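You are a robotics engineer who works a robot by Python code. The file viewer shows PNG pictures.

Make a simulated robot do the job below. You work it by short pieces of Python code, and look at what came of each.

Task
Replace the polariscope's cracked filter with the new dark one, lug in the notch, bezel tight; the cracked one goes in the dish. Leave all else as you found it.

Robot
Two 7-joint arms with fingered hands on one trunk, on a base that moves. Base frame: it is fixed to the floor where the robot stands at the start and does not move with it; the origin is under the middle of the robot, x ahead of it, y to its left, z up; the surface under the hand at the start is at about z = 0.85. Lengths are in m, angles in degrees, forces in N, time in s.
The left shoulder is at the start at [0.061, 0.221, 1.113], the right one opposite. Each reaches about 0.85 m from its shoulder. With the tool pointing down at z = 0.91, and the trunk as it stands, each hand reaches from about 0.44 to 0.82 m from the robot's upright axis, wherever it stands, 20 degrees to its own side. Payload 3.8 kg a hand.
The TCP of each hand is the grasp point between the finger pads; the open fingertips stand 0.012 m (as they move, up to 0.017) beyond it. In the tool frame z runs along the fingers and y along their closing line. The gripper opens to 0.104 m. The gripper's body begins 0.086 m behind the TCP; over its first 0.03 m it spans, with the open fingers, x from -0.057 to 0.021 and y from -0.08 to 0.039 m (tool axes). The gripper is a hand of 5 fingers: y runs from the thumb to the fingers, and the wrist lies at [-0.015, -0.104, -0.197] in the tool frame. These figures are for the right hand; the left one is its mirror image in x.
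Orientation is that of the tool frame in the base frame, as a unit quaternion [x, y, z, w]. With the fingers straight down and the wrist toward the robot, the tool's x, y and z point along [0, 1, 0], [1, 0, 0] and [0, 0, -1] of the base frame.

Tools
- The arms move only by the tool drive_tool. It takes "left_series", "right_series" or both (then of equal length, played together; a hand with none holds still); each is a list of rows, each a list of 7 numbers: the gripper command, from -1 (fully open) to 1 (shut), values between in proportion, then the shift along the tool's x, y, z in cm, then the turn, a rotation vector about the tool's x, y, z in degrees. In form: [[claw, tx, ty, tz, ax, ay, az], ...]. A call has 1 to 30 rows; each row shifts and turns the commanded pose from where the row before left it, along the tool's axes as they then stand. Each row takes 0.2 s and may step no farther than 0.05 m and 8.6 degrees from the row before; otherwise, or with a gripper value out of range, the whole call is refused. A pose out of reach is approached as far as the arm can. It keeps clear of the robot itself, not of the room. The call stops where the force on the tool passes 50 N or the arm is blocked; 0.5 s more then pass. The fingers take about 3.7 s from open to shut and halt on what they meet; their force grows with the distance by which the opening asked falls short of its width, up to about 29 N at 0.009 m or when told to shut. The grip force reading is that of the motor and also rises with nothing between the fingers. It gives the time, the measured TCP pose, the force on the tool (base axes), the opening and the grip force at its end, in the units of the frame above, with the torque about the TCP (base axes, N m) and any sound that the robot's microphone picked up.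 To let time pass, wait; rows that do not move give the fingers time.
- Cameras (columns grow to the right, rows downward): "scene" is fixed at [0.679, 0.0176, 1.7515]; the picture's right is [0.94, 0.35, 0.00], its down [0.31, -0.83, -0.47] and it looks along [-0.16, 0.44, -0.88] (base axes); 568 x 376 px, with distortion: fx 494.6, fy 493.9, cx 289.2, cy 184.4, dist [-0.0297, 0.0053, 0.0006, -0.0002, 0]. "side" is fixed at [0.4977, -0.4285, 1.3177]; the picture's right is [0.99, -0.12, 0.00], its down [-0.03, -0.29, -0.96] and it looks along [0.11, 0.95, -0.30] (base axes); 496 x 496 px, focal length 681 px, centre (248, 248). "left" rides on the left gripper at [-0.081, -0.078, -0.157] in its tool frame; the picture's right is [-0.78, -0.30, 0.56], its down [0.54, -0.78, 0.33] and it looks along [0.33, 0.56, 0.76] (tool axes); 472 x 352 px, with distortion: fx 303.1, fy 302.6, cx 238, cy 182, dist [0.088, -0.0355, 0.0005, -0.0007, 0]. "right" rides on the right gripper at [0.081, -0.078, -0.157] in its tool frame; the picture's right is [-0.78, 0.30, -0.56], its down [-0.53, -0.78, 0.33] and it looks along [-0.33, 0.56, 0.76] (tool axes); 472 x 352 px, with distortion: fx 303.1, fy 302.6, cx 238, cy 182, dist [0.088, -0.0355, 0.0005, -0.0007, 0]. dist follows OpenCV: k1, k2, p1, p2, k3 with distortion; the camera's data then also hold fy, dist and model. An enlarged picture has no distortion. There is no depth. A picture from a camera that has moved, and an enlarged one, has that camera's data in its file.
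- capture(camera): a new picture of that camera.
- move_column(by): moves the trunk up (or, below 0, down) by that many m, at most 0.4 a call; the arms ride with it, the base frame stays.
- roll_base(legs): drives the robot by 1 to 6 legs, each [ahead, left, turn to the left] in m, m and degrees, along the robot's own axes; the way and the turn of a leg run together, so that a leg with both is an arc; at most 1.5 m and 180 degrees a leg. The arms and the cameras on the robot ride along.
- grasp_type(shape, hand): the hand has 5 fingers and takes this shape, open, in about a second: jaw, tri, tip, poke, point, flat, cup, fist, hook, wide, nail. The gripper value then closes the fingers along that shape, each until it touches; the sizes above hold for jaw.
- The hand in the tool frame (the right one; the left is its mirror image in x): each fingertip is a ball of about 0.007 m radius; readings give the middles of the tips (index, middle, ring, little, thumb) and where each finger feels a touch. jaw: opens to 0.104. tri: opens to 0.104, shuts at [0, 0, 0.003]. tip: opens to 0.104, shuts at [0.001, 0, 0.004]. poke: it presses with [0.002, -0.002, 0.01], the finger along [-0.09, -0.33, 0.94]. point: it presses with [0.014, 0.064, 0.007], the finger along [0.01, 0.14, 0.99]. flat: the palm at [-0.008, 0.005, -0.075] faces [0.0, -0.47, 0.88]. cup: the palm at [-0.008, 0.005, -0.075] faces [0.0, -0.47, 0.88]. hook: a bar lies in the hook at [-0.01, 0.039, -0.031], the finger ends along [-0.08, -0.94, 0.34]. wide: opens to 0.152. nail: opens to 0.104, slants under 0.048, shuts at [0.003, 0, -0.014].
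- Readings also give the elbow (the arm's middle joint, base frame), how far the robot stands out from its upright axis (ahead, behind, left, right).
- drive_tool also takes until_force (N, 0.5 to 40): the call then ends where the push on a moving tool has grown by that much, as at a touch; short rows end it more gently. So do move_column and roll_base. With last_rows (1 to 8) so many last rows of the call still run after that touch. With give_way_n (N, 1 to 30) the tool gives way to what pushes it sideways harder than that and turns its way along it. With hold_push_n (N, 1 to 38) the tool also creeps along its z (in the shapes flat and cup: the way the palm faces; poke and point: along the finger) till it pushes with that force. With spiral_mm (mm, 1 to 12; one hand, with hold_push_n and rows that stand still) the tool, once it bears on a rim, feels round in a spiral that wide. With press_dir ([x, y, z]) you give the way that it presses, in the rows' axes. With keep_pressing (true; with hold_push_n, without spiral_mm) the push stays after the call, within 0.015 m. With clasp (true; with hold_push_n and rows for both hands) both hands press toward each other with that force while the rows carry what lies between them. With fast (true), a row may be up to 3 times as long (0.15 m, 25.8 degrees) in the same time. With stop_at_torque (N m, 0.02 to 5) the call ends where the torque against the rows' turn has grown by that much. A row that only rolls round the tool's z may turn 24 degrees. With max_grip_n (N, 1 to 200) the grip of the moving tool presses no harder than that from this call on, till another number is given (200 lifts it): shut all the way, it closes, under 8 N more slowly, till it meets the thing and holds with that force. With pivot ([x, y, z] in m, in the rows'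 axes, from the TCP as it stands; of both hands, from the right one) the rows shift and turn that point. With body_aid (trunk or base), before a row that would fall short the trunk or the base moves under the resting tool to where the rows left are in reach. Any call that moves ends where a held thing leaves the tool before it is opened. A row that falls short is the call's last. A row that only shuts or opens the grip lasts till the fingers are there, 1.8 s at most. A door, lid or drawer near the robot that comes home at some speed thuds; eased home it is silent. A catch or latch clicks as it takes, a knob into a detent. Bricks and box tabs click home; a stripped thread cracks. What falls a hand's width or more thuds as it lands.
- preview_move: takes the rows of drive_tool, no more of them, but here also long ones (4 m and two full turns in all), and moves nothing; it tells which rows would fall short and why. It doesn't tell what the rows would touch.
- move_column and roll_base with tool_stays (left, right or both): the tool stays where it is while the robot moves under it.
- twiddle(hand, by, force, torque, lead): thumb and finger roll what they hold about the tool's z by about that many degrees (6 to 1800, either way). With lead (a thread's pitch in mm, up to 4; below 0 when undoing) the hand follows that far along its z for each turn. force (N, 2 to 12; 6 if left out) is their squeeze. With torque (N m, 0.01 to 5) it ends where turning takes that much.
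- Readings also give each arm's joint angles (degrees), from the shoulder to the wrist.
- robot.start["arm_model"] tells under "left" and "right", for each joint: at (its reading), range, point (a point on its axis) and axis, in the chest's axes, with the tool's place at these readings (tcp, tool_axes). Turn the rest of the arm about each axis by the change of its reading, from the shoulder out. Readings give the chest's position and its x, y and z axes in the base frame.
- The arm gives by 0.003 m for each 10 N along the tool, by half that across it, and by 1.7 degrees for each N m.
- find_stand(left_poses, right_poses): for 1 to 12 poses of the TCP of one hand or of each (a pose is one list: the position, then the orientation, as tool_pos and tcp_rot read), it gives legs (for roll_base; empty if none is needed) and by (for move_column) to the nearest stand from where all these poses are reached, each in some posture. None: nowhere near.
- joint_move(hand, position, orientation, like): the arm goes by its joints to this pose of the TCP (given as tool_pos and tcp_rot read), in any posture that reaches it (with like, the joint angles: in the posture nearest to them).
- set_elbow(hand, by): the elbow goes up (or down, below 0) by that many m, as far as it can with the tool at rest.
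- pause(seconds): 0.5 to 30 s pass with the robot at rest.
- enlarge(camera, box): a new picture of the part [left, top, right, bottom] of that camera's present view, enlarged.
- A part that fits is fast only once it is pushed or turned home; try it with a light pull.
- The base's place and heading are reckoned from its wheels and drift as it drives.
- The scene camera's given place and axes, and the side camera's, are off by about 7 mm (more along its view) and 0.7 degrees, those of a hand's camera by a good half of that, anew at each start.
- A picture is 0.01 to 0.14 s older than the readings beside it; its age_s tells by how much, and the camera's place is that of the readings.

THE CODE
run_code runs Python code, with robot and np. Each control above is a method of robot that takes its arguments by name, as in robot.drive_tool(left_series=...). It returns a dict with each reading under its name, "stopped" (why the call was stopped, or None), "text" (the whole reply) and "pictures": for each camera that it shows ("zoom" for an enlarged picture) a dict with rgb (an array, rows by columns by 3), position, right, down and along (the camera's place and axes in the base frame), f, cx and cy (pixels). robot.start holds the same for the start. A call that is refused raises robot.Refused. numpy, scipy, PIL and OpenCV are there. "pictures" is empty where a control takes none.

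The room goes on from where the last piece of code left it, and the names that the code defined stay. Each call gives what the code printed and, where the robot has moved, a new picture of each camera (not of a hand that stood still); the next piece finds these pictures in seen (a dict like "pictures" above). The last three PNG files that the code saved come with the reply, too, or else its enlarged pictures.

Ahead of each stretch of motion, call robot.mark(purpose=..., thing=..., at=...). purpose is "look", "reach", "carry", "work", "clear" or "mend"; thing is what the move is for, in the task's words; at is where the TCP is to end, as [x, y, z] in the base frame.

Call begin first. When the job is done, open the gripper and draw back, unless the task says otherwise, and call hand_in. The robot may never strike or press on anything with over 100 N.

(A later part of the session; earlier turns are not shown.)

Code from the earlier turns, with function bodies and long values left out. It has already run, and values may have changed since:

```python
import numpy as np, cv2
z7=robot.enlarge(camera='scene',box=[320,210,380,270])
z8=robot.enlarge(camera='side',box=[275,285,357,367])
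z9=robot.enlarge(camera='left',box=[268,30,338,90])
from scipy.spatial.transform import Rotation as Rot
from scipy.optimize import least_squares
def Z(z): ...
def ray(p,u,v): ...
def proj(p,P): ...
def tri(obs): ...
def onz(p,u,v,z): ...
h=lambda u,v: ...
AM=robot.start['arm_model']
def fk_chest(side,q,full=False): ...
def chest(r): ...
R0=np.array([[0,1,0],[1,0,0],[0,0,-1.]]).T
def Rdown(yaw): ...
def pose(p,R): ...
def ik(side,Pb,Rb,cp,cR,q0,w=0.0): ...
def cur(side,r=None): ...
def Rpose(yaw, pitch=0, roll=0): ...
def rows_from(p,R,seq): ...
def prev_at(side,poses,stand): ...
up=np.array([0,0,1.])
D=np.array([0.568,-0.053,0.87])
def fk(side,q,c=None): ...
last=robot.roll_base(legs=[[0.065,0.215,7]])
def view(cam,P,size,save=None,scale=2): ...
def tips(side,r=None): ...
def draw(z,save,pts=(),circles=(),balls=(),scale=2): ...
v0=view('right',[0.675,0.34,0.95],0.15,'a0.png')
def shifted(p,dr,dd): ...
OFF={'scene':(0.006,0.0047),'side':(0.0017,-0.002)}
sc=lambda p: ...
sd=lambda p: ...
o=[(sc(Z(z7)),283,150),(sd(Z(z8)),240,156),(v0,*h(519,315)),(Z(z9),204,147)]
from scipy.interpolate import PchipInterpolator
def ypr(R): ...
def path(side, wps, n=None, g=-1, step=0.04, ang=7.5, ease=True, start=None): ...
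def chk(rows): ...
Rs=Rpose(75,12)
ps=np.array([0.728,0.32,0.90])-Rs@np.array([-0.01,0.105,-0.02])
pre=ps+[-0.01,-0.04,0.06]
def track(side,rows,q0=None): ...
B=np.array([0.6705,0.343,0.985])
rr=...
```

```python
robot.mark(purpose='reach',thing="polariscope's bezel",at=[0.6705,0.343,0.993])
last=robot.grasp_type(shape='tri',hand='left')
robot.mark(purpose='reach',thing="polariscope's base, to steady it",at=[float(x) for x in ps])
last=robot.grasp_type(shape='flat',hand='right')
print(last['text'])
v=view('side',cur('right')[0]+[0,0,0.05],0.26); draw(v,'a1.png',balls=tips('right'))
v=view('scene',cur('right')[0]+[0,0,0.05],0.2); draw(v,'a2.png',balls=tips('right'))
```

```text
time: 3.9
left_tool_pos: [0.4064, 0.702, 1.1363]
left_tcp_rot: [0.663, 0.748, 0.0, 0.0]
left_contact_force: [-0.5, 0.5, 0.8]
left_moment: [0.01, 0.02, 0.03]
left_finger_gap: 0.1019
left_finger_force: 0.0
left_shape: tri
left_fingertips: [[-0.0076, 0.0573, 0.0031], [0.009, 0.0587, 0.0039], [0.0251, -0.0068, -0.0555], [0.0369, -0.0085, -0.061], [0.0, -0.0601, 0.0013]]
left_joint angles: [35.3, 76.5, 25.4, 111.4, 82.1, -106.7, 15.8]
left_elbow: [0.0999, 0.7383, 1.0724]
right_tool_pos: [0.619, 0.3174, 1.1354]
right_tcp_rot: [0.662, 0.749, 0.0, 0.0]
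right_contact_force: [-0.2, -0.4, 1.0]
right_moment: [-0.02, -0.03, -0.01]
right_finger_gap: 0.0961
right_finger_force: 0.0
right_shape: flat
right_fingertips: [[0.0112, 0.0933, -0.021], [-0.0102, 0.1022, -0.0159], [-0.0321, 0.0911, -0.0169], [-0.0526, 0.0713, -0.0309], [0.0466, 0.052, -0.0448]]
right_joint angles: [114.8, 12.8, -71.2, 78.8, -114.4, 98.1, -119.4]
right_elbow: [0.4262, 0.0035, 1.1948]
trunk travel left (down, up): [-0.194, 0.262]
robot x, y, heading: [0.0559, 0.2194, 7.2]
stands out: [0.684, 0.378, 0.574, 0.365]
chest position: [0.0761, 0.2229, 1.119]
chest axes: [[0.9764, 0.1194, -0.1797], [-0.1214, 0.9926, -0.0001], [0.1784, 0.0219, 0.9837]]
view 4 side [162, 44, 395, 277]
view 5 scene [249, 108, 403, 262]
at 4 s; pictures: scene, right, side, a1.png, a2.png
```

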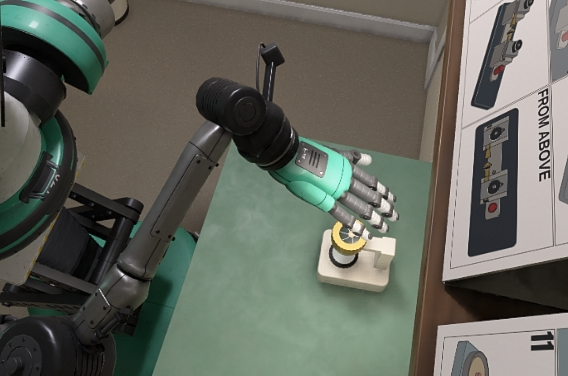

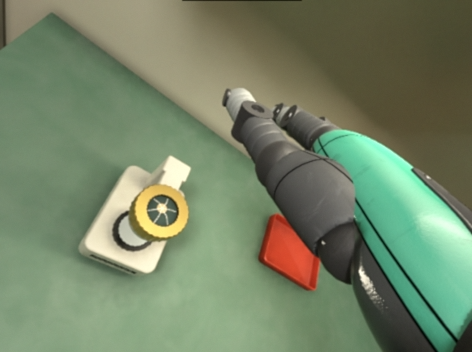

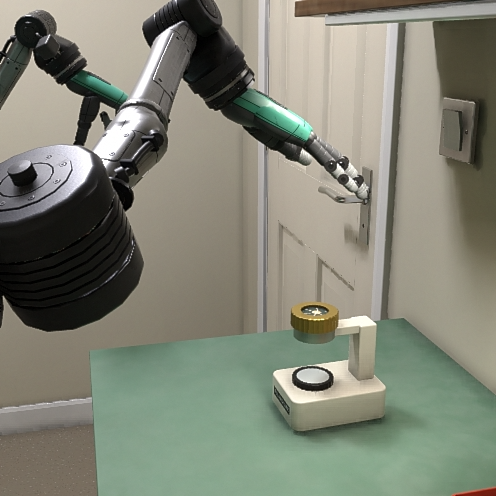

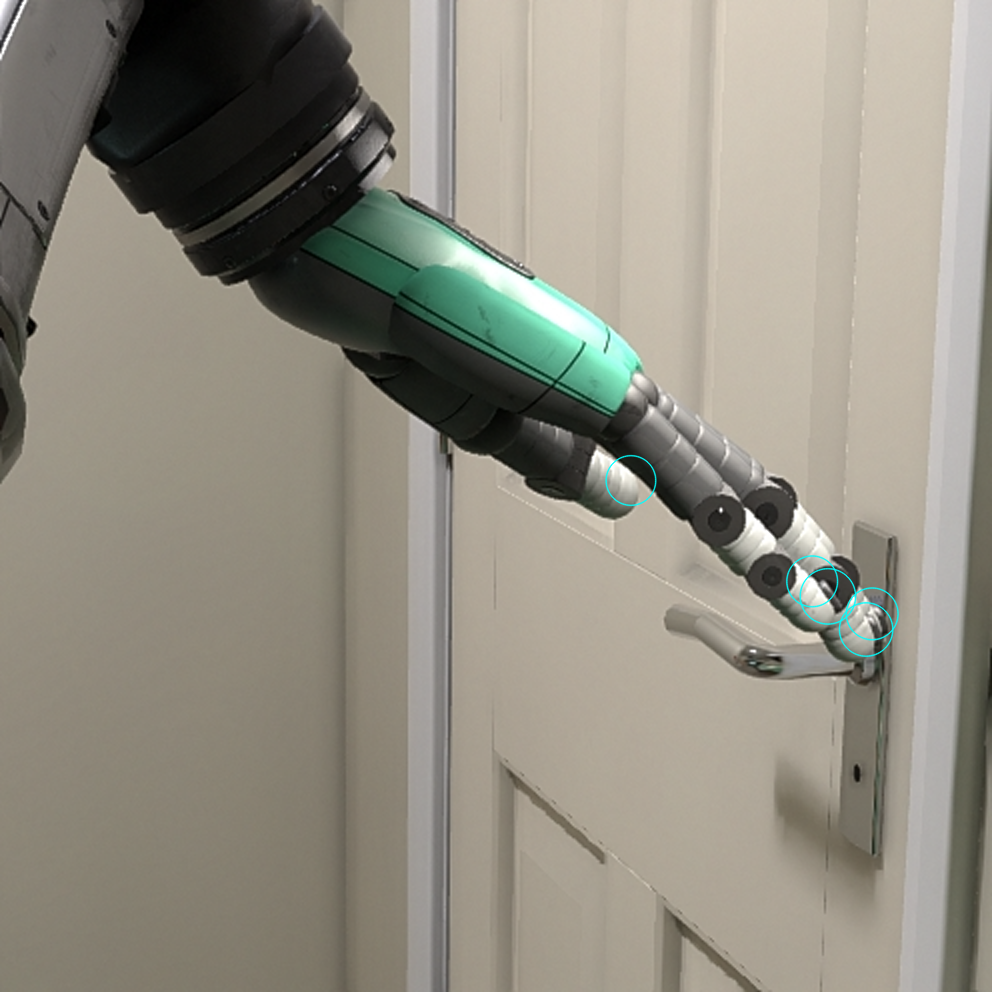

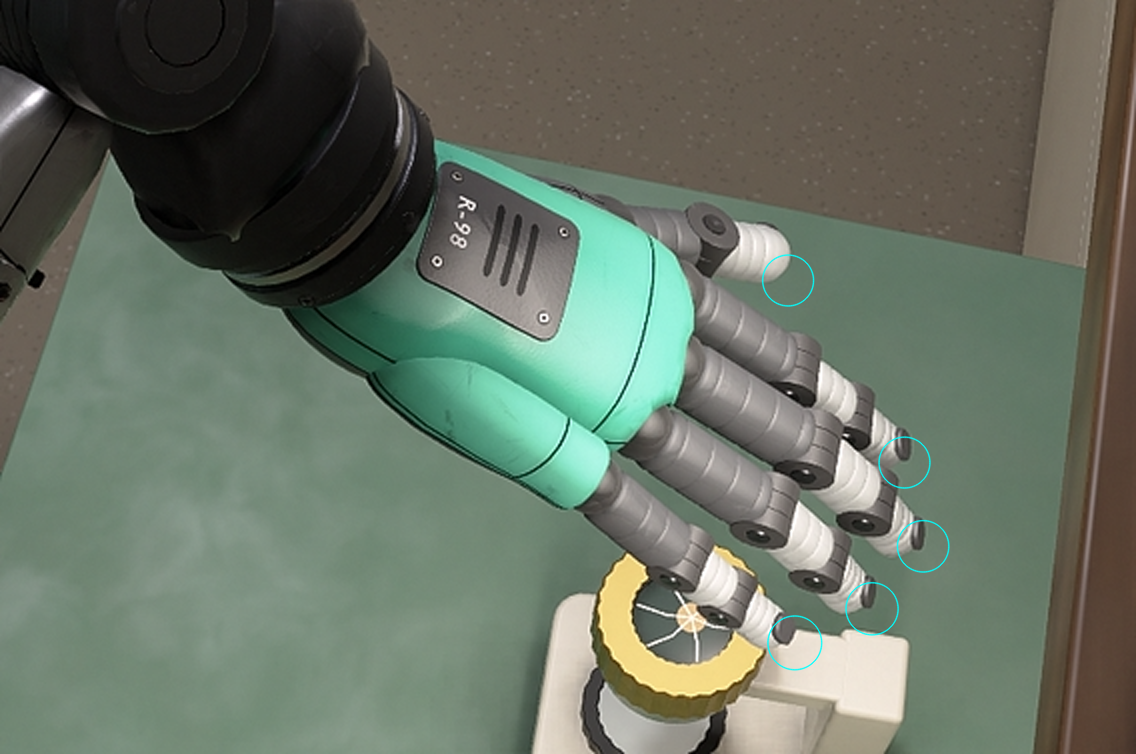

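```python
AX=np.array([0.6705,0.343]); PY=10.0
def loc(x,y,z): 
    c,s=np.cos(np.radians(PY)),np.sin(np.radians(PY)); return np.array([AX[0]+c*x-s*y,AX[1]+s*x+c*y,z])
FLAT=np.array(last['right_fingertips'])
ES=(78,12,-6.5); Rs=Rpose(*ES); ps=loc(0.054,-0.031,0.900)-Rs@FLAT[1]
print(ps, ps+FLAT@Rs.T)
W1=(np.array([0.668,0.20,0.985]),(38,27,0)); W2=(np.array([0.68,0.192,0.945]),(55,25,0))
rr=path('right',[([0.645,0.235,1.075],(22,14,0)),W1],n=18)
rl=path('left',[([0.54,0.53,1.085],(-32,0,0)),([0.655,0.37,1.05],(-70,0,0))],n=18)
print(chk(rr),chk(rl)); print(robot.preview_move(right_series=rr,left_series=rl)['text'])
q1=track('right',rr)[-1]; print(q1)
ql=track('left',rl); print(ql[-1]); print(np.array([np.r_[fk('left',q)[2][3],fk('left',q)[2][5]] for q in ql]).round(3))
q2,e=ik('right',W2[0],Rpose(*W2[1]),*chest(last),np.r_[q1[:4],q1[4]+180,-q1[5],q1[6]+180]); print(q2,e)
for s in np.linspace(0,1,9):
    P,T,pts=fk('right',q1+(q2-q1)*s); print(P,P+T@FLAT[1])
```

```text
[0.7009 0.2292 0.8622] [[0.7058 0.3173 0.9007]
 [0.7291 0.3218 0.9   ]
 [0.7478 0.306  0.9011]
 [0.7615 0.2799 0.9128]
 [0.6595 0.2817 0.9114]]
(18, np.float64(1.34), np.float64(2.79)) (18, np.float64(2.88), np.float64(5.24))
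every row is in reach
left fingertips at the last pose, as now bent (base frame): [[0.668, 0.314, 1.047], [0.684, 0.319, 1.046], [0.676, 0.386, 1.105], [0.687, 0.392, 1.111], [0.635, 0.427, 1.048]]
right fingertips at the last pose, as now bent (base frame): [[0.718, 0.255, 1.045], [0.74, 0.244, 1.045], [0.745, 0.22, 1.042], [0.739, 0.189, 1.044], [0.659, 0.254, 1.048]]
[  86.0023   56.217   -73.2405  111.869  -128.7503   40.1836 -142.9058]
[-63.     144.      85.3492  72.978  125.1586 -65.4459 -42.223 ]
[[0.099 0.739 1.081 0.31  0.698 1.33 ]
 [0.095 0.74  1.091 0.321 0.69  1.325]
 [0.082 0.74  1.119 0.335 0.68  1.32 ]
 [0.068 0.736 1.159 0.35  0.67  1.315]
 [0.07  0.73  1.188 0.368 0.658 1.309]
 [0.08  0.723 1.212 0.387 0.646 1.303]
 [0.095 0.715 1.231 0.407 0.632 1.296]
 [0.115 0.707 1.245 0.428 0.618 1.29 ]
 [0.137 0.698 1.256 0.451 0.604 1.284]
 [0.161 0.688 1.263 0.474 0.588 1.279]
 [0.185 0.677 1.266 0.497 0.573 1.273]
 [0.21  0.665 1.266 0.521 0.557 1.268]
 [0.234 0.652 1.263 0.544 0.541 1.264]
 [0.257 0.64  1.255 0.565 0.525 1.259]
 [0.278 0.627 1.245 0.586 0.51  1.256]
 [0.303 0.623 1.206 0.604 0.496 1.252]
 [0.312 0.623 1.183 0.606 0.489 1.245]
 [0.312 0.623 1.183 0.605 0.485 1.239]]
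[ 77.0201  53.4651 -65.654   98.4469  87.4828 -35.6543 -11.5859] 0.00032889650782900835
[0.6679 0.2    0.985 ] [0.7403 0.2436 1.0456]
[0.6195 0.2568 1.0119] [0.718  0.2709 1.0421]
[0.6056 0.2818 1.0767] [0.7064 0.286  1.052 ]
[0.6353 0.2691 1.1386] [0.7062 0.2903 1.0656]
[0.693  0.2297 1.1605] [0.7156 0.2861 1.0762]
[0.7471 0.1861 1.1284] [0.7316 0.2755 1.0777]
[0.7678 0.1607 1.0578] [0.7478 0.2625 1.0647]
[0.7424 0.1646 0.9844] [0.7536 0.2538 1.0365]
[0.6799 0.192  0.945 ] [0.7376 0.2565 1.0026]
at 4 s; pictures: scene, side
```

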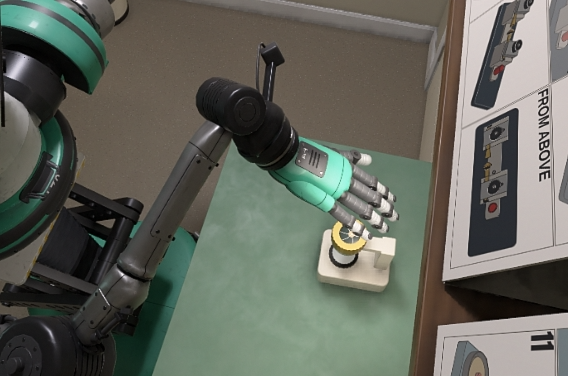

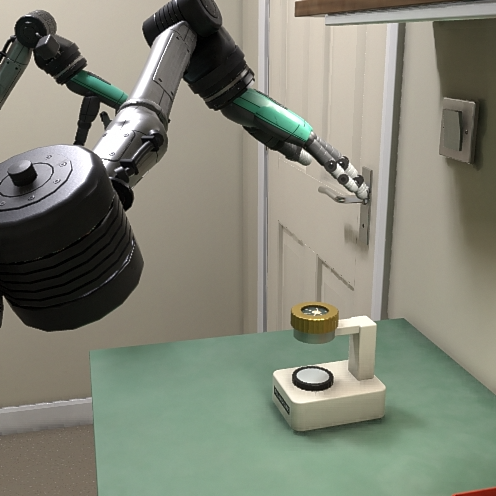

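```python
import time;t=time.time()
for roll in (-10,0,12,25):
  for pitch in (0,10):
    out=[]
    for yaw in (40,48,55,62,70):
        E=(yaw,pitch,roll); R=Rpose(*E); p=loc(0.054,-0.032,0.900)-R@FLAT[1]
        rr=path('right',[(p+[-0.01,-0.04,0.07],E),(p,E)])
        tx=robot.preview_move(right_series=rr)['text'].split('\n')[0]
        out.append((yaw,'ok' if tx.startswith('every') else tx[tx.find('(row'):][:22]+tx[tx.find('short by'):][8:36]))
    print(roll,pitch,out)
print(time.time()-t)
```

```text
-10 0 [(40, 'ok'), (48, 'ok'), (55, 'ok'), (62, '(row 7: joint 7 at its 0.017 m and 4.0 degrees; an'), (70, '(row 7: joint 7 at its 0.021 m and 6.0 degrees; an')]
-10 10 [(40, 'ok'), (48, 'ok'), (55, 'ok'), (62, '(row 8: joint 7 at its 0.027 m and 4.0 degrees; an'), (70, '(row 7: joint 7 at its 0.015 m and 4.0 degrees; an')]
0 0 [(40, 'ok'), (48, 'ok'), (55, '(row 7: joint 7 at its 0.009 m and 1.0 degrees; an'), (62, '(row 7: joint 7 at its 0.024 m and 5.0 degrees; an'), (70, '(row 7: joint 7 at its 0.022 m and 6.0 degrees; an')]
0 10 [(40, 'ok'), (48, 'ok'), (55, '(row 8: joint 7 at its 0.01 m and 2.0 degrees; ano'), (62, '(row 7: joint 7 at its 0.023 m and 5.0 degrees; an'), (70, '(row 7: joint 7 at its 0.022 m and 6.0 degrees; an')]
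12 0 [(40, 'ok'), (48, 'ok'), (55, '(row 7: joint 7 at its 0.02 m and 3.0 degrees; ano'), (62, '(row 6: joint 7 at its 0.005 m and 2.0 degrees; an'), (70, '(row 6: joint 7 at its 0.004 m and 1.0 degrees; an')]
12 10 [(40, 'ok'), (48, '(row 8: joint 7 at its 0.013 m and 1.0 degrees; an'), (55, '(row 7: joint 7 at its 0.023 m and 4.0 degrees; an'), (62, '(row 7: joint 7 at its 0.018 m and 5.0 degrees; an'), (70, '(row 6: joint 7 at its 0.003 m and 1.0 degrees; an')]
25 0 [(40, 'ok'), (48, '(row 8: joint 7 at its 0.009 m and 1.0 degrees; an'), (55, '(row 7: joint 7 at its 0.009 m and 2.0 degrees; an'), (62, '(row 7: joint 7 at its 0.018 m and 5.0 degrees; an'), (70, '(row 6: joint 7 at its 0.004 m and 2.0 degrees; an')]
25 10 [(40, 'ok'), (48, '(row 7: joint 7 at its 0.003 m and 1.0 degrees; an'), (55, '(row 7: joint 7 at its 0.017 m and 4.0 degrees; an'), (62, '(row 7: joint 7 at its 0.024 m and 6.0 degrees; an'), (70, '(row 7: joint 7 at its 0.018 m and 6.0 degrees; an')]
8.488592147827148
at 4 s; pictures: scene, side
```

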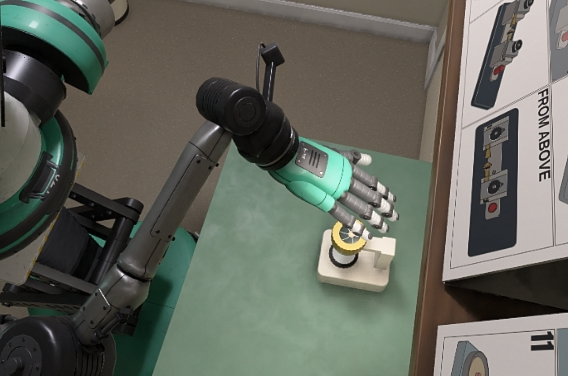

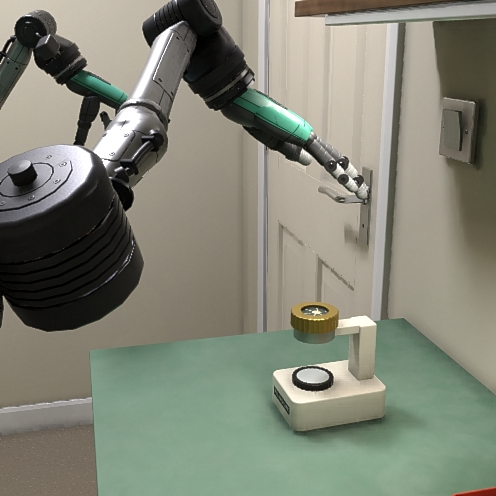

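```python
ES=(55,2,-10); Rs=Rpose(*ES); ps=loc(0.059,-0.034,0.900)-Rs@FLAT[1]
print(ps, ps+FLAT@Rs.T)
def toloc(P):
    c,s=np.cos(np.radians(PY)),np.sin(np.radians(PY)); d=np.atleast_2d(P)-np.r_[AX,0]
    return np.c_[c*d[:,0]+s*d[:,1],-s*d[:,0]+c*d[:,1],d[:,2]]
def sdf(P):
    L=toloc(P); r=np.hypot(L[:,0],L[:,1])
    cyl=lambda R_,a,b:np.hypot(np.maximum(r-R_,0),np.maximum(np.maximum(a-L[:,2],L[:,2]-b),0))
    box=lambda lo,hi:np.linalg.norm(np.maximum(np.maximum(np.array(lo)-L,L-np.array(hi)),0),axis=1)
    return np.c_[cyl(0.030,0.955,0.994),cyl(0.028,0.89,0.9045),box([0.058,-0.016,0.89],[0.084,0.016,0.971]),box([0,-0.013,0.956],[0.06,0.013,0.971]),box([-0.043,-0.045,0.85],[0.087,0.045,0.893])]
KN=np.array([[0.008,0.022,-0.078],[-0.011,0.028,-0.075],[-0.028,0.022,-0.072],[-0.044,0.018,-0.072],[0.015,-0.025,-0.095]])
def clearance(side,rows,T=None):
    p,R=cur(side); T=np.array(T if T is not None else last[side+'_fingertips']); K=KN*([-1,1,1] if side=='left' else 1)
    H=np.vstack([T+(K-T)*s for s in np.linspace(0,1,6)]); rad=np.repeat(np.linspace(0.0075,0.011,6),5); out=[]
    for r in rows:
        p=p+R@np.array(r[1:4])/100; R=R@Rot.from_rotvec(np.radians(r[4:])).as_matrix()
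        out.append((sdf(p+H@R.T)-rad[:,None]).min(0))
    return (np.array(out)*1000).round(0).T
preR=ps+np.array([0.006,-0.035,0.03])
rr=path('right',[(ps+[-0.012,-0.035,0.16],(36,2,-7)),(preR,ES)],n=18)
rl=path('left',[([0.54,0.53,1.085],(-32,0,0)),([0.660,0.36,1.05],(-70,0,0))],n=18)
print(chk(rr),chk(rl)); print(clearance('right',rr)); print(clearance('left',rl))
ys=(-75,-85,-45,0,30,45,60,75,90)
exl=rows_from(np.array([0.660,0.36,1.05]),Rpose(-70),[(-0.5,np.r_[AX,0.993],Rdown(y)) for y in ys])
exr=rows_from(preR,Rs,[(-1,ps,Rs) for y in ys])
print(clearance('right',rr+exr)[:,-1])
print(robot.preview_move(right_series=rr+exr,left_series=rl+exl)['text'])
```

```text
[0.6703 0.2408 0.879 ] [[0.7114 0.325  0.901 ]
 [0.7345 0.3198 0.9   ]
 [0.7456 0.2983 0.9044]
 [0.7484 0.2714 0.921 ]
 [0.6554 0.3131 0.9168]]
(18, np.float64(1.87), np.float64(3.44)) (18, np.float64(2.95), np.float64(5.23))
[[149. 146. 141. 135. 128. 121. 112. 103.  92.  79.  66.  51.  37.  29.  27.  27.  28.  29.]
 [238. 234. 230. 223. 215. 206. 196. 185. 172. 157. 141. 124. 107.  91.  75.  62.  51.  43.]
 [171. 167. 163. 158. 151. 144. 136. 126. 114. 101.  86.  72.  59.  49.  45.  43.  42.  42.]
 [171. 168. 164. 158. 151. 144. 136. 126. 115. 101.  86.  72.  59.  49.  44.  42.  43.  46.]
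 [247. 242. 236. 229. 221. 212. 202. 189. 175. 160. 144. 126. 108.  91.  74.  58.  45.  33.]]
[[384. 363. 340. 314. 286. 257. 227. 196. 167. 138. 111.  88.  69.  57.  52.  49.  47.  45.]
 [425. 405. 383. 358. 332. 306. 279. 252. 227. 204. 184. 167. 154. 146. 142. 139. 136. 135.]
 [428. 408. 385. 359. 332. 303. 274. 245. 216. 189. 162. 138. 118. 103.  94.  89.  85.  83.]
 [409. 388. 365. 339. 312. 283. 253. 223. 194. 166. 140. 117.  98.  83.  75.  72.  70.  72.]
 [407. 388. 367. 343. 318. 293. 267. 243. 220. 200. 184. 171. 162. 157. 153. 150. 148. 146.]]
[22.  6. 10. 36. -0.]
every row is in reach
left fingertips at the last pose, as now bent (base frame): [[0.679, 0.402, 0.99], [0.662, 0.403, 0.989], [0.646, 0.337, 1.048], [0.634, 0.335, 1.054], [0.671, 0.284, 0.991]]
right fingertips at the last pose, as now bent (base frame): [[0.711, 0.326, 0.9], [0.734, 0.321, 0.899], [0.745, 0.299, 0.905], [0.748, 0.272, 0.921], [0.654, 0.314, 0.916]]
at 4 s; pictures: scene, side
```

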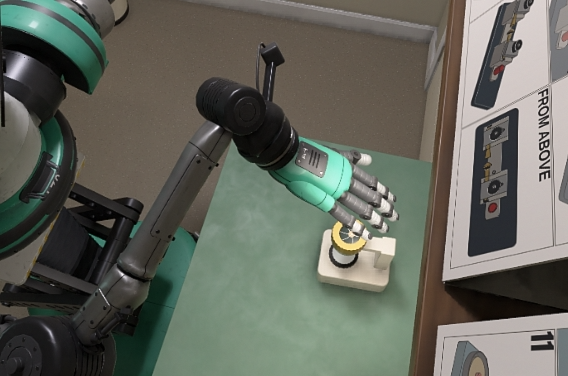

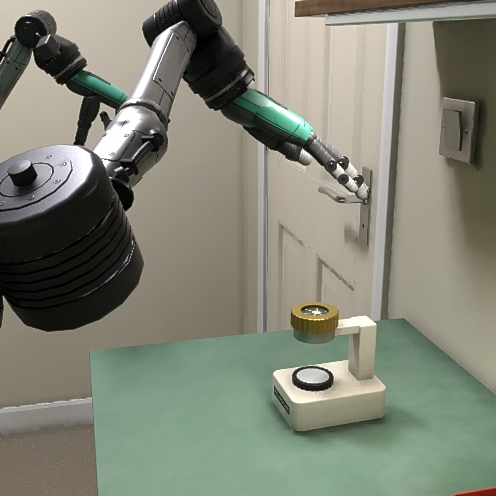

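```python
def show(r=None,sides=('left','right'),tipsp=False):
    r=r or last
    print('t',r['time'],'stopped:',r['stopped'])
    for s in sides:
        p,R=cur(s,r); print(s,p,ypr(R).round(1),'F',r[s+'_contact_force'],'M',r[s+'_moment'],'gap',r[s+'_finger_gap'],'grip',r[s+'_finger_force'],'q',r[s+'_joint angles'])
        if tipsp: print('  tips',r[s+'_fingertips'])
    known=set(robot.start.keys())
    for k in r:
        if k not in known: print('  ',k,':',r[k])
gl=list(np.linspace(-1,-0.6,18))
rl=path('left',[([0.54,0.53,1.085],(-32,0,0)),([0.665,0.353,1.05],(-72,0,0))],n=18,g=gl)
robot.mark(purpose='reach',thing="bezel (left hand) and polariscope's base (right hand)",at=[0.6705,0.343,0.993])
last=robot.drive_tool(left_series=rl,right_series=rr)
show(tipsp=True); print(last['chest position'])
vl=view('left',np.r_[AX,0.98],0.12,'a0.png')
vr=view('right',np.r_[AX,0.94],0.18,'a1.png')
vs=view('side',np.r_[AX,0.99],0.22); draw(sd(vs),'a2.png',balls=np.vstack([tips('left'),tips('right')]))
```

```text
t 8.6 stopped: None
left [0.6464 0.3828 1.0543] [-65.4  -0.1  -0.1] F [0.5, 0.8, -0.1] M [0.03, -0.01, 0.0] gap 0.0839 grip 0.0 q [-63.8, 146.6, 87.9, 68.5, 122.3, -71.3, -38.1]
  tips [[-0.0093, 0.0497, 0.0043], [0.0091, 0.0499, 0.004], [0.0251, -0.0068, -0.0555], [0.0363, -0.008, -0.0618], [-0.0006, -0.0495, 0.003]]
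right [0.6736 0.2065 0.9186] [53.4  1.9 -9.8] F [-0.3, 0.2, -0.1] M [0.02, -0.02, 0.02] gap 0.0 grip 0.0 q [104.0, 42.3, -94.8, 94.1, -102.0, 49.8, -172.4]
  tips [[0.0123, 0.096, -0.0243], [-0.0108, 0.1061, -0.0193], [-0.0326, 0.098, -0.0242], [-0.0548, 0.073, -0.0328], [0.0408, 0.0568, -0.0467]]
   left hand out of reach, approached as far as the arm can : row 17 (row 17: joint 2 at its end (1 is at the shoulder); short by 0.019 m and 4.0 degrees)
   left joints allow a turn about the tool's z of : [0.0, -70.0]
   right joints allow a turn about the tool's z of : [130.0, 0.0]
[0.0759, 0.2227, 1.1194]
view 6 left [197, 145, 329, 278]
view 7 right [79, 0, 352, 160]
view 8 side [226, 223, 403, 400]
at 9 s; pictures: scene, right, left, side, a0.png, a1.png, a2.png
```

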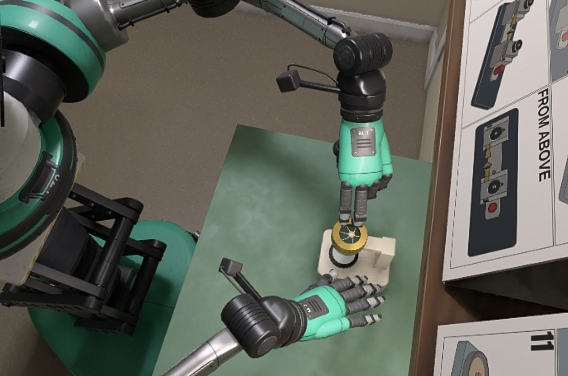

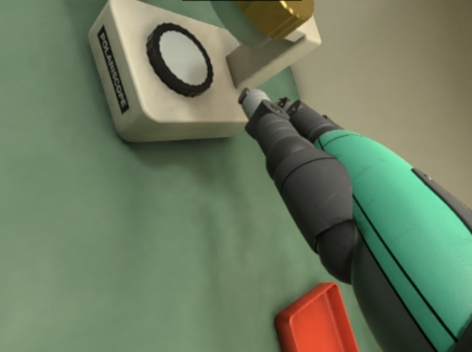

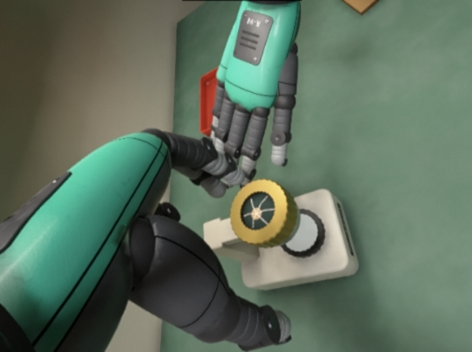

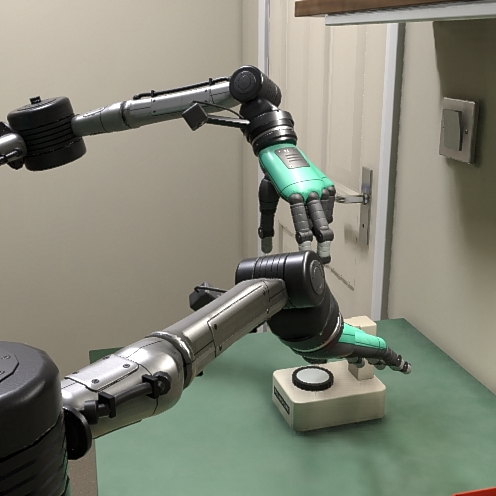

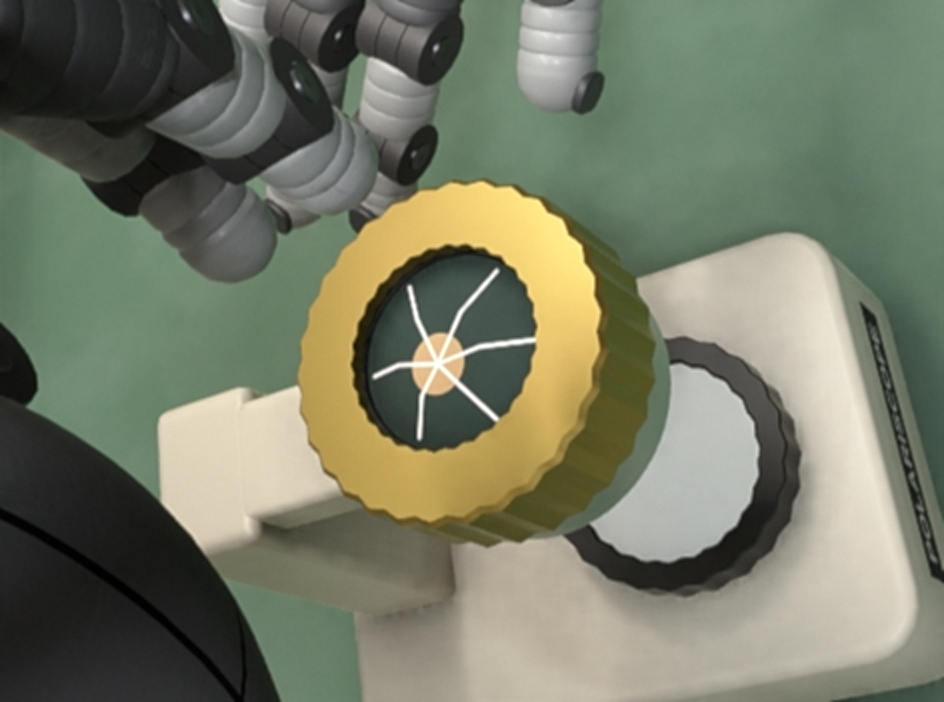

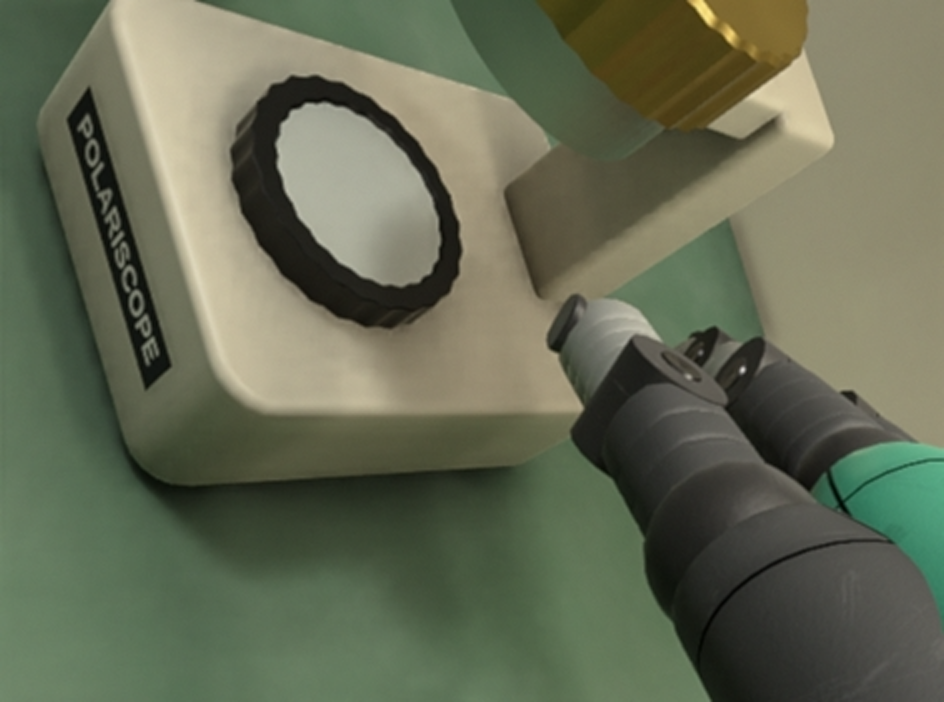

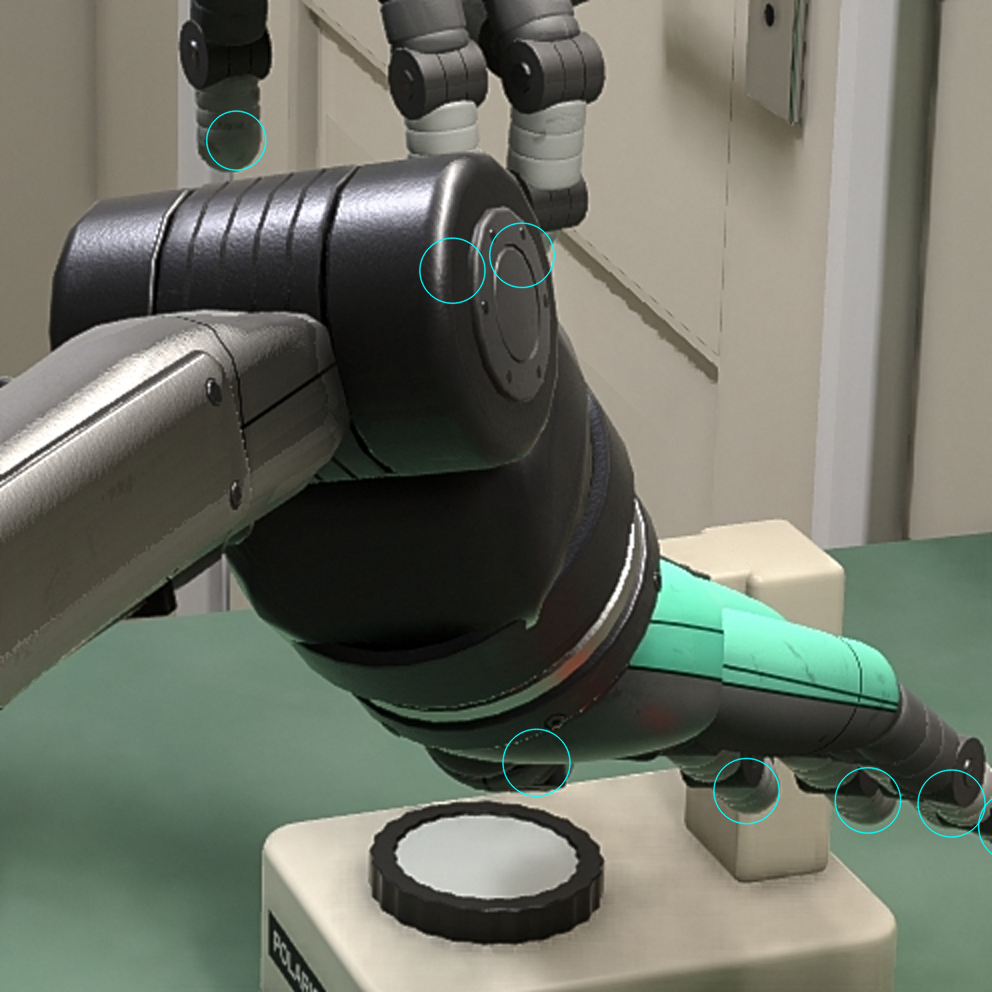

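```python
qL=np.array(last['left_joint angles']); print(last['left_elbow'])
c=chest(last)
def ikreg(side,P,R,q0,w=0.02):
    m=AM[side]; lo,hi=np.array(m['range']).T; Pc=c[1].T@(np.array(P)-c[0]); Rc=c[1].T@R
    def f(q):
        Pp,T=fk_chest(side,q); return np.r_[(Pp-Pc)*1000,np.degrees(Rot.from_matrix(T@Rc.T).as_rotvec())*3,w*(q-q0)]
    r=least_squares(f,np.clip(q0,lo+.6,hi-.6),bounds=(lo+.5,hi-.5),max_nfev=100); return r.x,np.linalg.norm(f(r.x)[:6])
print(robot.preview_move(left_series=path('left',[(np.r_[AX,0.995],(-60,0,0))]))['text'].split('\n')[0])
for A,ya,Bp,yb in [([0.6464,0.3828,1.0543],-65,[0.64,0.38,1.06],-65),([0.52,0.47,1.05],-55,[0.58,0.43,1.06],-55),([0.46,0.5,1.04],-50,[0.6,0.41,1.06],-60),([0.42,0.52,1.04],-50,[0.6,0.41,1.06],-60),([0.42,0.52,1.04],-50,[0.5,0.47,1.05],-55)]:
    qa,ea=ikreg('left',A,Rdown(ya),np.array([-66,110,100,95,120,-70,-40.]))
    for el in (0,1):
        qb,eb=ikreg('left',Bp,Rdown(yb),np.array([[70,45,-20,70,110,-80,-30.],[50,30,10,70,90,-90,-30.]][el]))
        P=np.array([fk('left',qa+(qb-qa)*s)[0] for s in np.linspace(0,1,9)])
        print(A,qa.round(0),round(ea,2),qb.round(0),round(eb,2),'len',np.linalg.norm(np.diff(P,axis=0),axis=1).sum().round(2)); print(P.T.round(2))
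```

```text
[0.321, 0.6125, 1.1848]
left hand would fall short: row 1, 2, 3 (row 1: joint 1, 2 at its end (1 is at the shoulder); short by 0.014 m and 1.0 degrees; another posture of the arm reaches the last pose; with body_aid the robot looks for a place from which the rows are in reach)
[0.6464, 0.3828, 1.0543] [-65. 146.  90.  68. 120. -72. -37.] 0.54 [ 91.  25. -46.  70.  86. -93. -31.] 0.01 len 1.25
[[0.65 0.63 0.55 0.47 0.43 0.48 0.56 0.62 0.64]
 [0.38 0.59 0.76 0.86 0.88 0.81 0.69 0.53 0.38]
 [1.05 1.12 1.15 1.11 1.03 0.95 0.93 0.98 1.06]]
[0.6464, 0.3828, 1.0543] [-65. 146.  90.  68. 120. -72. -37.] 0.54 [  82.   14.  -25.   70.   67. -105.  -34.] 0.01 len 1.35
[[0.65 0.63 0.54 0.44 0.4  0.45 0.54 0.62 0.64]
 [0.38 0.6  0.78 0.88 0.9  0.83 0.71 0.54 0.38]
 [1.05 1.13 1.16 1.11 1.01 0.92 0.9  0.96 1.06]]
[0.52, 0.47, 1.05] [-65. 114.  95. 105. 114. -71. -21.] 0.01 [ 82.  40. -40.  92.  87. -93. -17.] 0.01 len 0.61
[[0.52 0.51 0.49 0.46 0.46 0.49 0.53 0.56 0.58]
 [0.47 0.58 0.66 0.71 0.71 0.67 0.6  0.52 0.43]
 [1.05 1.07 1.07 1.05 1.02 0.99 0.99 1.02 1.06]]
[0.52, 0.47, 1.05] [-65. 114.  95. 105. 114. -71. -21.] 0.01 [  73.   25.  -19.   92.   70. -108.  -20.] 0.01 len 0.74
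[[0.52 0.51 0.47 0.44 0.43 0.46 0.51 0.56 0.58]
 [0.47 0.59 0.69 0.75 0.75 0.71 0.63 0.53 0.43]
 [1.05 1.07 1.07 1.04 1.   0.96 0.96 1.   1.06]]
[0.46, 0.5, 1.04] [-65. 100.  97. 119. 113. -71. -17.] 0.01 [ 85.  34. -42.  85.  87. -93. -22.] 0.01 len 0.55
[[0.46 0.46 0.45 0.45 0.46 0.5  0.55 0.58 0.6 ]
 [0.5  0.59 0.65 0.69 0.68 0.63 0.56 0.48 0.41]
 [1.04 1.05 1.04 1.02 0.99 0.98 0.99 1.02 1.06]]
[0.46, 0.5, 1.04] [-65. 100.  97. 119. 113. -71. -17.] 0.01 [  76.   21.  -22.   85.   69. -107.  -25.] 0.01 len 0.68
[[0.46 0.46 0.43 0.42 0.43 0.48 0.53 0.58 0.6 ]
 [0.5  0.61 0.69 0.73 0.72 0.68 0.6  0.5  0.41]
 [1.04 1.05 1.04 1.01 0.97 0.94 0.95 1.   1.06]]
[0.42, 0.52, 1.04] [-65.  91.  99. 124. 116. -74. -20.] 0.01 [ 85.  34. -42.  85.  87. -93. -22.] 0.01 len 0.5
[[0.42 0.42 0.42 0.43 0.46 0.5  0.55 0.58 0.6 ]
 [0.52 0.59 0.64 0.67 0.65 0.61 0.54 0.47 0.41]
 [1.04 1.04 1.03 1.01 0.99 0.98 0.99 1.02 1.06]]
[0.42, 0.52, 1.04] [-65.  91.  99. 124. 116. -74. -20.] 0.01 [  76.   21.  -22.   85.   69. -107.  -25.] 0.01 len 0.62
[[0.42 0.42 0.41 0.41 0.43 0.48 0.53 0.58 0.6 ]
 [0.52 0.61 0.68 0.71 0.7  0.66 0.58 0.49 0.41]
 [1.04 1.05 1.03 1.   0.96 0.95 0.96 1.   1.06]]
[0.42, 0.52, 1.04] [-65.  91.  99. 124. 116. -74. -20.] 0.01 [ 71.  55. -30. 110.  95. -92. -14.] 0.01 len 0.25
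[[0.42 0.42 0.42 0.42 0.43 0.45 0.47 0.49 0.5 ]
 [0.52 0.56 0.59 0.6  0.6  0.58 0.55 0.51 0.47]
 [1.04 1.04 1.04 1.03 1.02 1.02 1.02 1.03 1.05]]
[0.42, 0.52, 1.04] [-65.  91.  99. 124. 116. -74. -20.] 0.01 [  61.   36.  -10.  110.   80. -111.  -15.] 0.01 len 0.38
[[0.42 0.41 0.4  0.39 0.4  0.42 0.45 0.48 0.5 ]
 [0.52 0.58 0.63 0.65 0.65 0.62 0.58 0.53 0.47]
 [1.04 1.04 1.03 1.02 1.   0.99 0.99 1.01 1.05]]
at 9 s; pictures: scene, side
```

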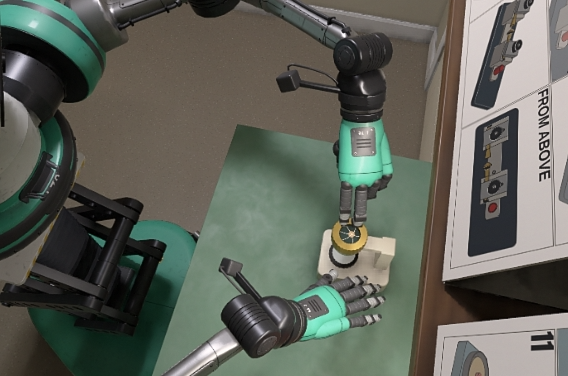

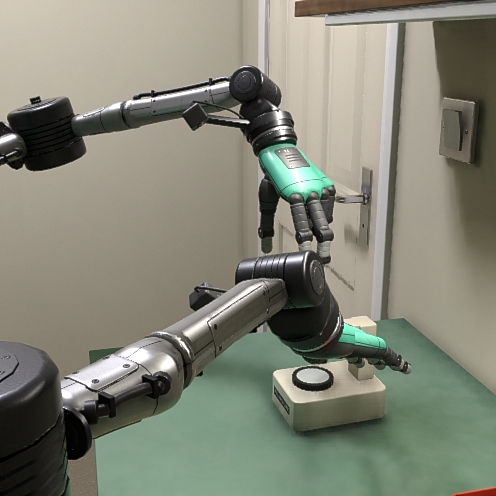

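```python
vl2=view('left',np.r_[AX,0.99],0.07)
A=np.array([0.43,0.53,1.045])
rl=path('left',[(A,(-55,0,0))],g=-0.6)
tx=robot.preview_move(left_series=rl)['text']; print(chk(rl),tx)
if tx.startswith('every'):
    robot.mark(purpose='mend',thing="left arm's posture, to reach the bezel",at=[0.51,0.47,1.05])
    last=robot.drive_tool(left_series=rl); show(sides=('left',))
    c=chest(last); qa=np.array(last['left_joint angles'])
    for q0 in ([90,55,-50,108,108,-80,-15.],[71,55,-30,110,95,-92,-14.]):
        qb,eb=ikreg('left',[0.51,0.47,1.05],Rdown(-55),np.array(q0))
        P=np.array([fk('left',qa+(qb-qa)*s)[0] for s in np.linspace(0,1,9)]); print(qb.round(0),eb); print(P.T.round(3))
```

```text
view 9 left [218, 169, 297, 248]
(9, np.float64(3.56), np.float64(1.41)) every row is in reach
left fingertips at the last pose, as now bent (base frame): [[0.451, 0.484, 1.04], [0.466, 0.494, 1.04], [0.446, 0.55, 1.099], [0.455, 0.557, 1.106], [0.401, 0.571, 1.041]]
t 10.9 stopped: None
left [0.4295 0.5293 1.0444] [-55.2   0.3   0. ] F [0.7, 0.0, -0.1] M [0.02, 0.03, 0.0] gap 0.0823 grip 0.1 q [-38.8, 93.1, 70.9, 119.4, 119.9, -74.6, -27.6]
   left joints allow a turn about the tool's z of : [150.0, -190.0]
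[ 87.  63. -52. 108. 104. -82. -17.] 0.000977781628354565
[[0.429 0.431 0.434 0.442 0.453 0.468 0.484 0.498 0.51 ]
 [0.529 0.557 0.573 0.576 0.567 0.547 0.52  0.493 0.47 ]
 [1.045 1.044 1.04  1.035 1.031 1.03  1.034 1.041 1.05 ]]
[ 72.  54. -31. 108.  94. -93. -15.] 0.0007249448836288951
[[0.429 0.428 0.428 0.432 0.443 0.459 0.478 0.495 0.51 ]
 [0.529 0.565 0.588 0.597 0.59  0.571 0.541 0.506 0.47 ]
 [1.045 1.043 1.038 1.03  1.023 1.02  1.024 1.034 1.05 ]]
at 11 s; pictures: scene, left, side, 122_zoom.png
```

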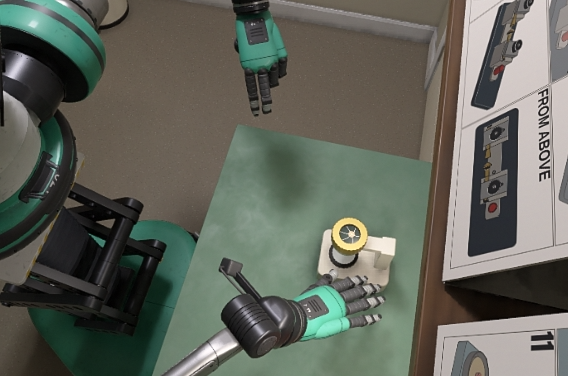

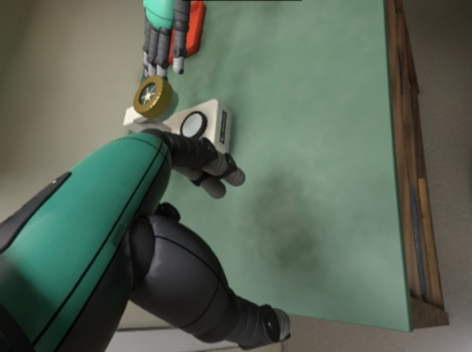

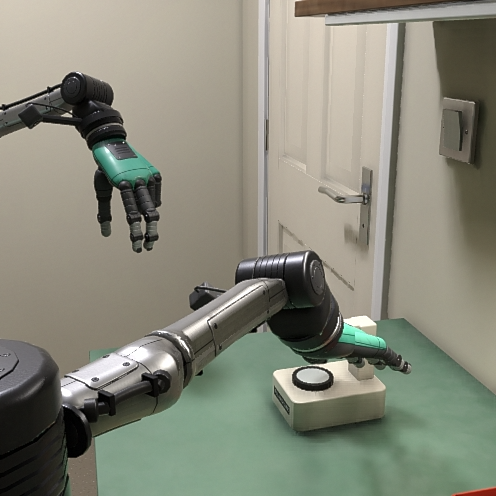

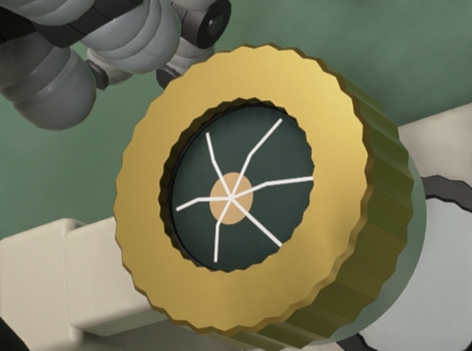

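```python
vl3=view('left',np.r_[AX,0.95],0.16,'a0.png')
vs3=view('side',cur('left')[0],0.12); vc3=view('scene',cur('left')[0],0.14)
R=Rdown(-55)
last=robot.joint_move(hand='left',position=[0.51,0.47,1.05],orientation=[float(x) for x in Rot.from_matrix(R).as_quat()],like=[80,59,-42,108,99,-87,-16])
show(sides=('left',))
vl4=view('left',np.r_[AX,0.95],0.16,'a1.png')
vs4=view('side',cur('left')[0],0.12); draw(sd(vs4),'a2.png',balls=tips('left'))
vc4=view('scene',cur('left')[0],0.14)
```

```text
view 10 left [115, 54, 222, 161]
view 11 side [82, 193, 166, 276]
view 12 scene [219, 53, 297, 131]
t 15.0 stopped: None
left [0.5103 0.4702 1.0502] [-55.2   0.2  -0.2] F [0.1, -0.5, 0.1] M [0.02, 0.0, 0.01] gap 0.0823 grip 0.1 q [78.3, 58.5, -39.7, 107.7, 99.1, -87.4, -15.5]
view 13 left [140, 81, 263, 204]
view 14 side [137, 197, 225, 284]
view 15 scene [248, 88, 329, 170]
at 15 s; pictures: scene, left, side, a0.png, a1.png, a2.png
```

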